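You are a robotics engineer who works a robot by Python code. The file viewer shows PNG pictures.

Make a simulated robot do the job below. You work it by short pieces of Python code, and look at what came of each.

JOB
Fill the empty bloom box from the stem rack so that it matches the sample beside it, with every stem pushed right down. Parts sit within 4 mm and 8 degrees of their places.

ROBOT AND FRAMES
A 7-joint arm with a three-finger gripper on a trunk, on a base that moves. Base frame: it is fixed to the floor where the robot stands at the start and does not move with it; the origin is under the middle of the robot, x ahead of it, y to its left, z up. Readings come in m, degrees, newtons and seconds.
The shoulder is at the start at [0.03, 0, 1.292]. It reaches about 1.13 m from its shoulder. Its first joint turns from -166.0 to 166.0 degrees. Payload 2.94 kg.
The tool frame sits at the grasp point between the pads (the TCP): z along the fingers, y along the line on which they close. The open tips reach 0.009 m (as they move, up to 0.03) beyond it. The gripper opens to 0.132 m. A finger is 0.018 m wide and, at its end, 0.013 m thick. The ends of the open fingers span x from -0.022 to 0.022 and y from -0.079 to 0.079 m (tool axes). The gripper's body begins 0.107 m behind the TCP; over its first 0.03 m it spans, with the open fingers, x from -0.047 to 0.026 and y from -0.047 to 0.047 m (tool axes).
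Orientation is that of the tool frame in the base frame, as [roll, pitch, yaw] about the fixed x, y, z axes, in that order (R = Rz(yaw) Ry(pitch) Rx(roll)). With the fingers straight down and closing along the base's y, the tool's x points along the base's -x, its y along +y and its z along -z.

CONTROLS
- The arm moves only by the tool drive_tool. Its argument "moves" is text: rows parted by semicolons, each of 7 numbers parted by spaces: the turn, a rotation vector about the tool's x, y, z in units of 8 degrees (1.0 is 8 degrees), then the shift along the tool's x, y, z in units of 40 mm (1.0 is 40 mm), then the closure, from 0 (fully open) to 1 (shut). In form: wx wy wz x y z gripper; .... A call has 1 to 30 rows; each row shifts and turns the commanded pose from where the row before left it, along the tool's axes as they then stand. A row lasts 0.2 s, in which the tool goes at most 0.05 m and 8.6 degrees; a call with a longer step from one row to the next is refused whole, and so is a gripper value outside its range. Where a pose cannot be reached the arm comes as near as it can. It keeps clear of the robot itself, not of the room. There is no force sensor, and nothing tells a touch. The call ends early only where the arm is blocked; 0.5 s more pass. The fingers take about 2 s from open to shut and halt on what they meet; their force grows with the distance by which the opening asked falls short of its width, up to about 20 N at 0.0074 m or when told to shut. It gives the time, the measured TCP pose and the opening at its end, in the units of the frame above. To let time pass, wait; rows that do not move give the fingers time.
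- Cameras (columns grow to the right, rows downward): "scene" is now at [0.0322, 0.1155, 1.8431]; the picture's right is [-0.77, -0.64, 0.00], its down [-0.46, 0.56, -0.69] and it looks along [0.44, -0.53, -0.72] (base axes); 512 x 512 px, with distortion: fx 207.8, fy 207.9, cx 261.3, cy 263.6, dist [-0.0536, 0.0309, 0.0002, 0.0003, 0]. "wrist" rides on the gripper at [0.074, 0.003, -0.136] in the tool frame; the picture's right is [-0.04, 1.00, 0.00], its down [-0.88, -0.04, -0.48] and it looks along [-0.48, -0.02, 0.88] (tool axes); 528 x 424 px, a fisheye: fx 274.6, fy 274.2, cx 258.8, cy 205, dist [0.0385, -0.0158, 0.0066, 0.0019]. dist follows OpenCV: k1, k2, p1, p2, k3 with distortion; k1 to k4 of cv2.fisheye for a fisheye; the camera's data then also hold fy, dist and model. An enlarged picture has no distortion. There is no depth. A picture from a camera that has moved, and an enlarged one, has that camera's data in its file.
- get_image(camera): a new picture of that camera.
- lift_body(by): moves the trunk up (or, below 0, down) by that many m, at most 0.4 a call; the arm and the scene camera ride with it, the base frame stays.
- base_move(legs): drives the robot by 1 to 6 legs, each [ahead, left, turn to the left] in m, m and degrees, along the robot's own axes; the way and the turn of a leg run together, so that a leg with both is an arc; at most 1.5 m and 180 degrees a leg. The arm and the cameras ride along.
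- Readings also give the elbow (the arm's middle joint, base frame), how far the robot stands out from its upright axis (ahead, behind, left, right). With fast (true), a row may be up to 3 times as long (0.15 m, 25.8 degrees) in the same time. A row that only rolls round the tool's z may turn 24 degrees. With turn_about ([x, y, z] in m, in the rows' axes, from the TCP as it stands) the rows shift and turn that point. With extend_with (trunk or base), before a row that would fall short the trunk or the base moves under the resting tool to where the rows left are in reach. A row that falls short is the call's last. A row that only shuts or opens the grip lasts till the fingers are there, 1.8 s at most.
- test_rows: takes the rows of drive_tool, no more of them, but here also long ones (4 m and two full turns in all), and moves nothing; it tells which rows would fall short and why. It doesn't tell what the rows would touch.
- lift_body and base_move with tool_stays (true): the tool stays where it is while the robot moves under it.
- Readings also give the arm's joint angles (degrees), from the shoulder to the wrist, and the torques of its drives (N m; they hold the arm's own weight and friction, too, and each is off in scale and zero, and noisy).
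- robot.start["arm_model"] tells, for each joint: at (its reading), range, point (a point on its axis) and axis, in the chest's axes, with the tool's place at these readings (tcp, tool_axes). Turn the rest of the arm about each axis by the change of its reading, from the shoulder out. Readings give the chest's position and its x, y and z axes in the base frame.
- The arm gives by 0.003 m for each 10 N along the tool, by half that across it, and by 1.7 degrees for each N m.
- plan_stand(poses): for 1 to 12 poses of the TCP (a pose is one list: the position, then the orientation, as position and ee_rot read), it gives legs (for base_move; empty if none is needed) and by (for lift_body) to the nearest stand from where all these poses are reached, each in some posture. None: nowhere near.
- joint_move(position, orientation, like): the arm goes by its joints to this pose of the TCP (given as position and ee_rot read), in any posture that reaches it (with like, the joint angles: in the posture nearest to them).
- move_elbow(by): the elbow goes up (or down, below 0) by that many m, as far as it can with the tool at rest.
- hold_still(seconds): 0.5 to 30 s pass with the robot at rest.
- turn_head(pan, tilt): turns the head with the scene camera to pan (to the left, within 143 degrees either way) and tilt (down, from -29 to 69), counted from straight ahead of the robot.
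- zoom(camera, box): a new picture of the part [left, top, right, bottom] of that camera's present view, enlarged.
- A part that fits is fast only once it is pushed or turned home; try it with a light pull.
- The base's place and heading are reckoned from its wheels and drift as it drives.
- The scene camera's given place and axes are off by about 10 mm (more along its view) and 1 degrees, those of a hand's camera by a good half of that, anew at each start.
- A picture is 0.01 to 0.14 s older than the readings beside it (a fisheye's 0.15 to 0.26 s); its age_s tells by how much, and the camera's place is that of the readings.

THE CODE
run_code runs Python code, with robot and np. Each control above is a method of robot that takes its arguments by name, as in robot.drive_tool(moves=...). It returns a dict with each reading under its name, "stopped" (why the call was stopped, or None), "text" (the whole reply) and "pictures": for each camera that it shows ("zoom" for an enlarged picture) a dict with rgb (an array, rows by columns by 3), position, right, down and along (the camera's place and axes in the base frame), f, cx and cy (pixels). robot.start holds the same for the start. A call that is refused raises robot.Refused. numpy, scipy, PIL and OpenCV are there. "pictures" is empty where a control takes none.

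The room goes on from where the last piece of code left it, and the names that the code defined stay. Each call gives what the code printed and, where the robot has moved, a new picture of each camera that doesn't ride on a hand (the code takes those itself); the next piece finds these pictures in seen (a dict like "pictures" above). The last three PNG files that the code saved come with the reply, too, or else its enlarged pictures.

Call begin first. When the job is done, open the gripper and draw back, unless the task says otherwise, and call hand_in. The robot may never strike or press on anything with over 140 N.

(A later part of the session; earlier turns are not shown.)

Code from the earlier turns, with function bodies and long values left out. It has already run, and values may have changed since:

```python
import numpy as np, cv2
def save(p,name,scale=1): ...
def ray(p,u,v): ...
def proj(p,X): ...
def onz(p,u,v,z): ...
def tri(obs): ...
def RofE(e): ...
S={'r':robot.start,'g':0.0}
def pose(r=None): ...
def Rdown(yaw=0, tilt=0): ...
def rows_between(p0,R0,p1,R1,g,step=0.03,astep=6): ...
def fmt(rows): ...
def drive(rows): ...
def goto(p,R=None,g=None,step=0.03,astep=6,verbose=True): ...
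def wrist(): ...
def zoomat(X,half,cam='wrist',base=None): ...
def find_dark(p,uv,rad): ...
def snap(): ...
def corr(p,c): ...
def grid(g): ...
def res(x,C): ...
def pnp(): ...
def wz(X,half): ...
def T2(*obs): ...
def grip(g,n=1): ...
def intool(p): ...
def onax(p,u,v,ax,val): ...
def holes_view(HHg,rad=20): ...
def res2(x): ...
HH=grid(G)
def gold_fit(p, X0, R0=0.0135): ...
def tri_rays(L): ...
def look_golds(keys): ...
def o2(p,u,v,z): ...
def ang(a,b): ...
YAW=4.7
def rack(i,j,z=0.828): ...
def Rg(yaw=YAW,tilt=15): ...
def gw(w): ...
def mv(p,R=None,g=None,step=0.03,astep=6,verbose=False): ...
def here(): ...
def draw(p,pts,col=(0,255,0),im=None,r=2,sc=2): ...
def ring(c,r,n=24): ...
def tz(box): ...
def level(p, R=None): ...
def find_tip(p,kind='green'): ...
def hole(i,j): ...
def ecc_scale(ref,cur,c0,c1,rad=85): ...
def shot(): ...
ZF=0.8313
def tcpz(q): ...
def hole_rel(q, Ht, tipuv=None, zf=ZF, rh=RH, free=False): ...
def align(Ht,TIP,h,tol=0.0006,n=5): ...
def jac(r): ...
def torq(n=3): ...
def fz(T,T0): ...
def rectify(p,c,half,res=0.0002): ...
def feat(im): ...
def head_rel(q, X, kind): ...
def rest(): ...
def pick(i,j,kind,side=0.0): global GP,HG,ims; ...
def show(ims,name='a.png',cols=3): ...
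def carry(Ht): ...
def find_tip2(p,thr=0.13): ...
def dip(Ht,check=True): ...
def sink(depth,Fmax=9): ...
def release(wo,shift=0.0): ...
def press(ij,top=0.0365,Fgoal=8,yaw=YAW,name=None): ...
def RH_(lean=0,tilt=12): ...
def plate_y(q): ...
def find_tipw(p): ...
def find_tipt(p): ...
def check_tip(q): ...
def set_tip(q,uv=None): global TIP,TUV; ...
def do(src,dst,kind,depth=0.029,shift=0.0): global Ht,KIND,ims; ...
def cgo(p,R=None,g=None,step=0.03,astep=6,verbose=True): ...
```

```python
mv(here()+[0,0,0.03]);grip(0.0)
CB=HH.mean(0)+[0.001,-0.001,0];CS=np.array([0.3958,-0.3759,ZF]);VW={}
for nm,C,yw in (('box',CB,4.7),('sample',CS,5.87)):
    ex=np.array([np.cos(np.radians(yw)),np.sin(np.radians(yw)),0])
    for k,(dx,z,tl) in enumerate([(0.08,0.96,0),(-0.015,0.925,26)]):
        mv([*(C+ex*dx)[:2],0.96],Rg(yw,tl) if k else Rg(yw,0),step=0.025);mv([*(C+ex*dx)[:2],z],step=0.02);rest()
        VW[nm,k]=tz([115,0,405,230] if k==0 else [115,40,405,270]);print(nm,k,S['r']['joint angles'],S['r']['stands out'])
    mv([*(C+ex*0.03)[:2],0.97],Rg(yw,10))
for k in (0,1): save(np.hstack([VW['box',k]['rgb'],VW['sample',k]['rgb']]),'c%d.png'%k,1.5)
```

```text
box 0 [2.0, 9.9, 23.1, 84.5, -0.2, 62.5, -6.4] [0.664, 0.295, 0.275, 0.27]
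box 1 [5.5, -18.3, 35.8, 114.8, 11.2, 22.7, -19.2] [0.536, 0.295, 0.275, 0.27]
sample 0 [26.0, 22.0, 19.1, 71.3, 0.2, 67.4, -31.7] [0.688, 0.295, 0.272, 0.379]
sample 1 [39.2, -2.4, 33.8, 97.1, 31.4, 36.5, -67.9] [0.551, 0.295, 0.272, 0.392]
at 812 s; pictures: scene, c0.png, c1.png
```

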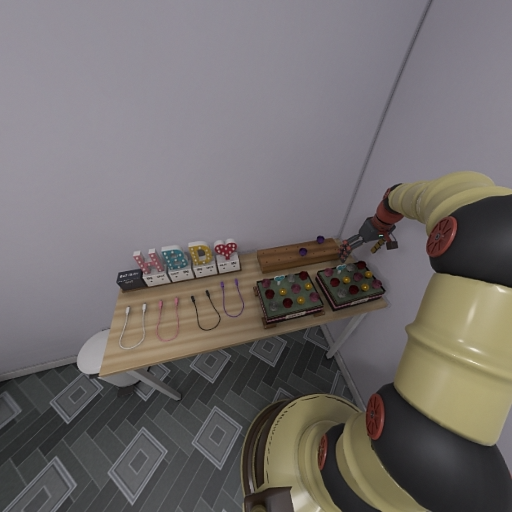

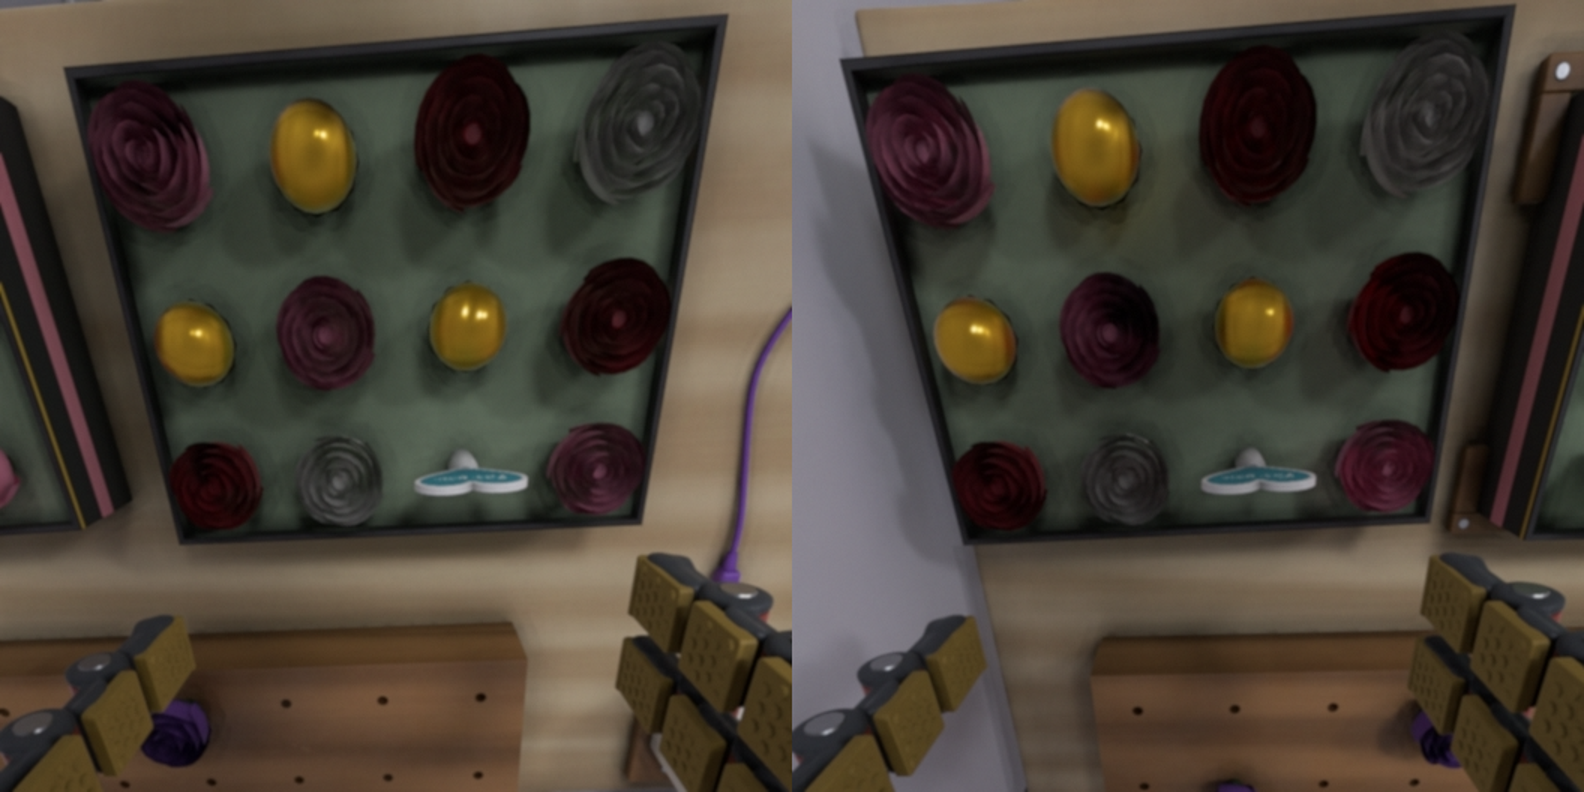

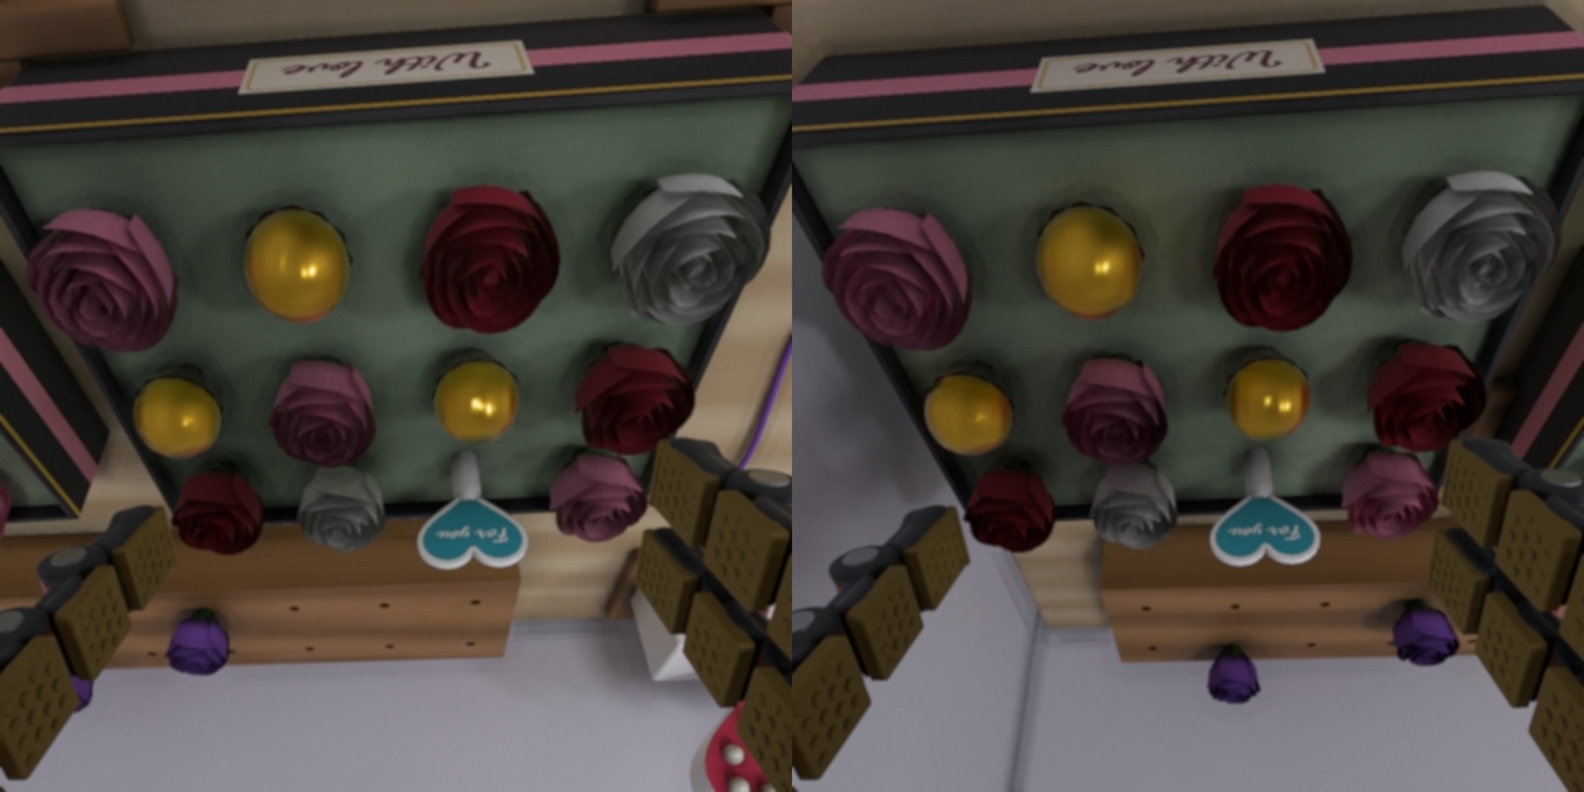

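```python
mv([0.42,-0.30,1.06],Rg(YAW,5));mv([0.36,-0.36,1.10],Rg(0,0));rest()
def head_img(p,C,yw,i,j,z,half):
    ex=np.array([np.cos(np.radians(yw)),np.sin(np.radians(yw)),0]);ey=np.array([-ex[1],ex[0],0])
    c=C+ex*0.054*(i-1)+ey*0.054*(1.5-j)+[0,0,z];t=np.arange(-half,half+1e-4,0.0002);A_,B_=np.meshgrid(t,t,indexing='ij')
    uv=proj(p,c+A_.reshape(-1,1)*ex+B_.reshape(-1,1)*ey).astype(np.float32).reshape(len(t),len(t),2)
    return cv2.remap(p['rgb'],uv[...,0],uv[...,1],cv2.INTER_CUBIC,borderMode=cv2.BORDER_REPLICATE)
names=[['grey','red','gold','pink'],['red','gold','pink','gold'],['pink','heart','grey','red']]
def match(k,i,j,z,h=0.019,angs=range(-14,15,2)):
    a=feat(head_img(VW['box',k],CB,4.7,i,j,z,h+0.006));b=feat(head_img(VW['sample',k],CS,5.87,i,j,z,h));best=None
    for an in angs:
        M=cv2.getRotationMatrix2D((b.shape[1]/2-.5,b.shape[0]/2-.5),an,1);m=cv2.matchTemplate(a,cv2.warpAffine(b,M,b.shape[::-1]),cv2.TM_CCOEFF_NORMED);_,v,_,l=cv2.minMaxLoc(m)
        if best is None or v>best[0]: best=(v,(l[1]-30)*0.2,(l[0]-30)*0.2,an)
    return best
for k in (0,1):
    ref=np.mean([match(k,i,j,0.007,0.012,[0])[1:3] for i,j in [(-0.62,-0.62),(-0.62,3.62)]],0) if k==0 else np.array(match(k,-0.65,1.5,-0.015,0.02,[0])[1:3])
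    print('view',k,'box edge offset',ref)
    for i in range(3):
        print('  ',[ (names[i][j],)+tuple(float(round(x,1)) for x in (np.array(m[1:3])-ref))+((m[3],) if names[i][j]!='gold' else ()) for j in range(4) for m in [match(k,i,j,{'gold':0.024,'heart':0.048}.get(names[i][j],0.034))]])
print(S['r']['text'])
save(robot.zoom(camera='scene',box=[245,215,395,345])['pictures']['zoom'],'s.png',2.4)
```

```text
view 0 box edge offset [-0.1  1.7]
   [('grey', 0.5, -0.1, 0), ('red', -0.1, -0.7, 0), ('gold', 0.5, -0.3), ('pink', -0.5, -0.7, 0)]
   [('red', 0.5, -0.3, 0), ('gold', 0.1, -0.3), ('pink', -0.1, -0.5, -2), ('gold', 0.1, -0.1)]
   [('pink', 0.7, -0.5, 0), ('heart', 0.3, -0.9, 0), ('grey', 0.1, -0.9, 0), ('red', -0.3, -0.5, 2)]
view 1 box edge offset [-0.6  0.6]
   [('grey', 0.6, 0.2, 0), ('red', 0.0, -0.4, 0), ('gold', 0.6, -0.4), ('pink', -0.2, -0.6, 0)]
   [('red', 0.6, -0.2, 0), ('gold', 0.4, -0.2), ('pink', 0.2, -0.4, 0), ('gold', 0.6, -0.2)]
   [('pink', 1.0, -0.2, 0), ('heart', 0.8, -0.6, 0), ('grey', 0.6, -0.6, -2), ('red', 0.6, -0.6, 2)]
clock: 815.3
position: [0.3611, -0.3595, 1.0981]
ee_rot: [-180.0, -0.1, -179.9]
width: 0.1319
joint angles: [30.5, 5.7, 15.9, 80.8, 0.0, 77.3, -30.4]
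joint torques: [-1.32, -24.39, -22.27, -12.58, 0.05, -0.11, 0.37]
elbow: [-0.0, -0.1498, 1.4175]
trunk travel left (down, up): [-0.066, 0.474]
robot x, y, heading: [-0.1537, -0.0768, 0.3]
stands out: [0.569, 0.295, 0.272, 0.372]
chest position: [-0.1493, -0.0803, 1.0002]
chest axes: [[1.0, 0.0033, -0.0036], [-0.0033, 1.0, 0.0009], [0.0037, -0.0009, 1.0]]
head pan, tilt: [-10.0, 48.0]
at 815 s; pictures: scene, s.png
```

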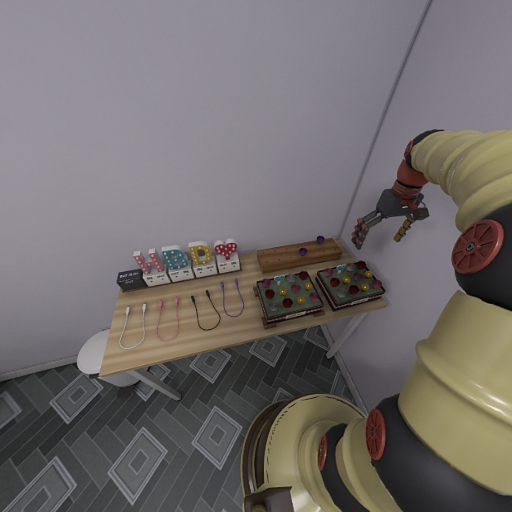

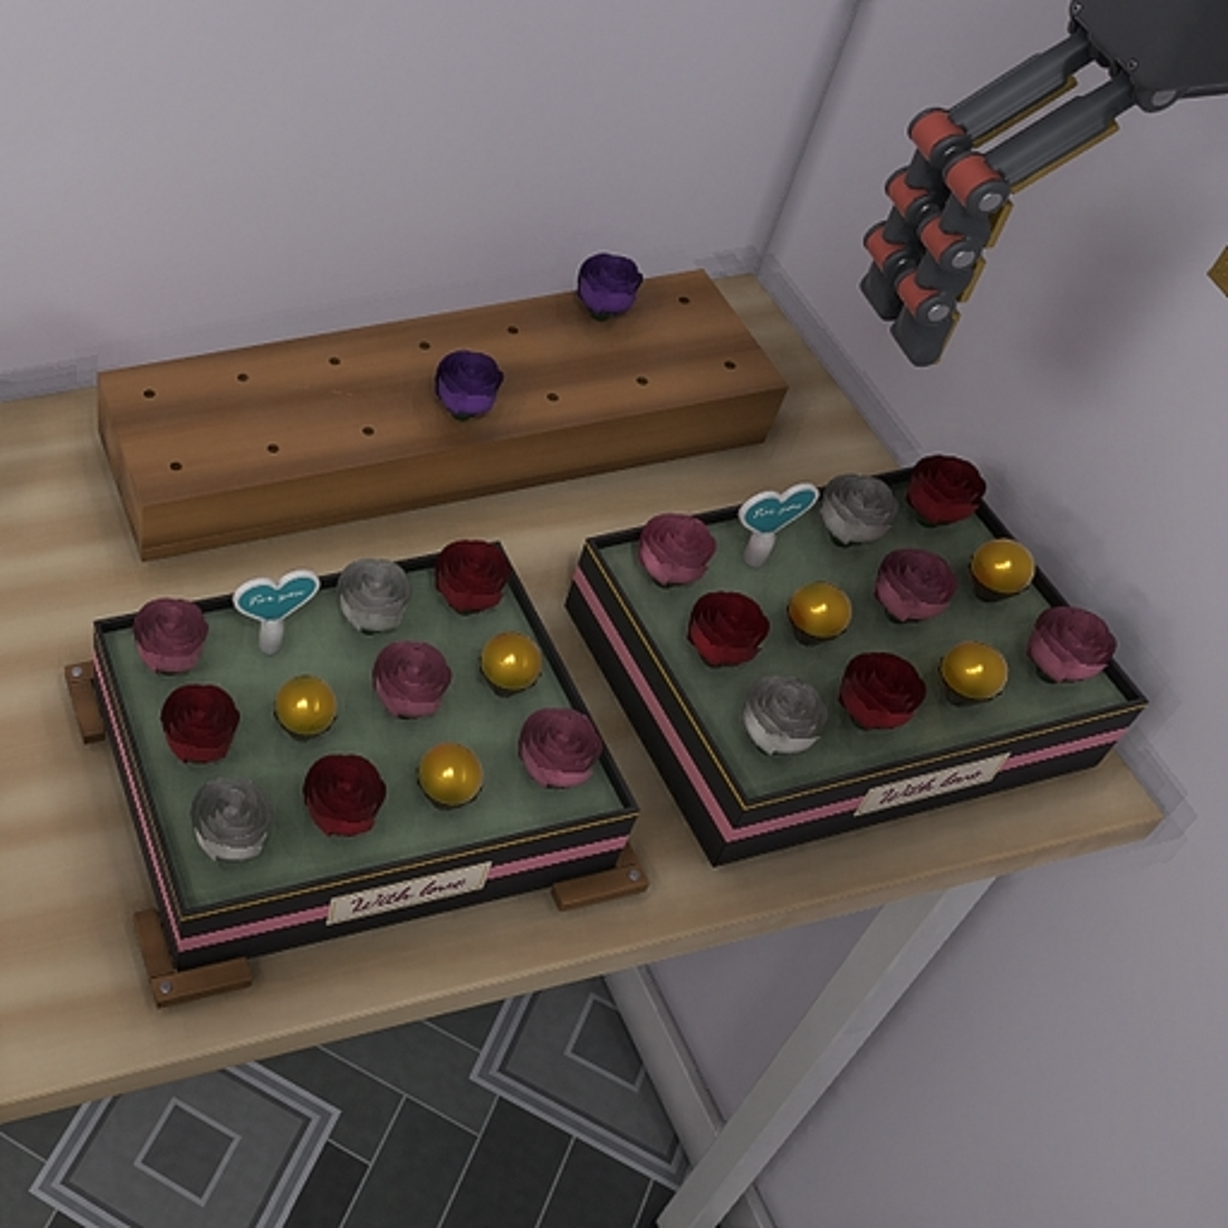

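Request:
hand_in()

```text
Handed in.
```

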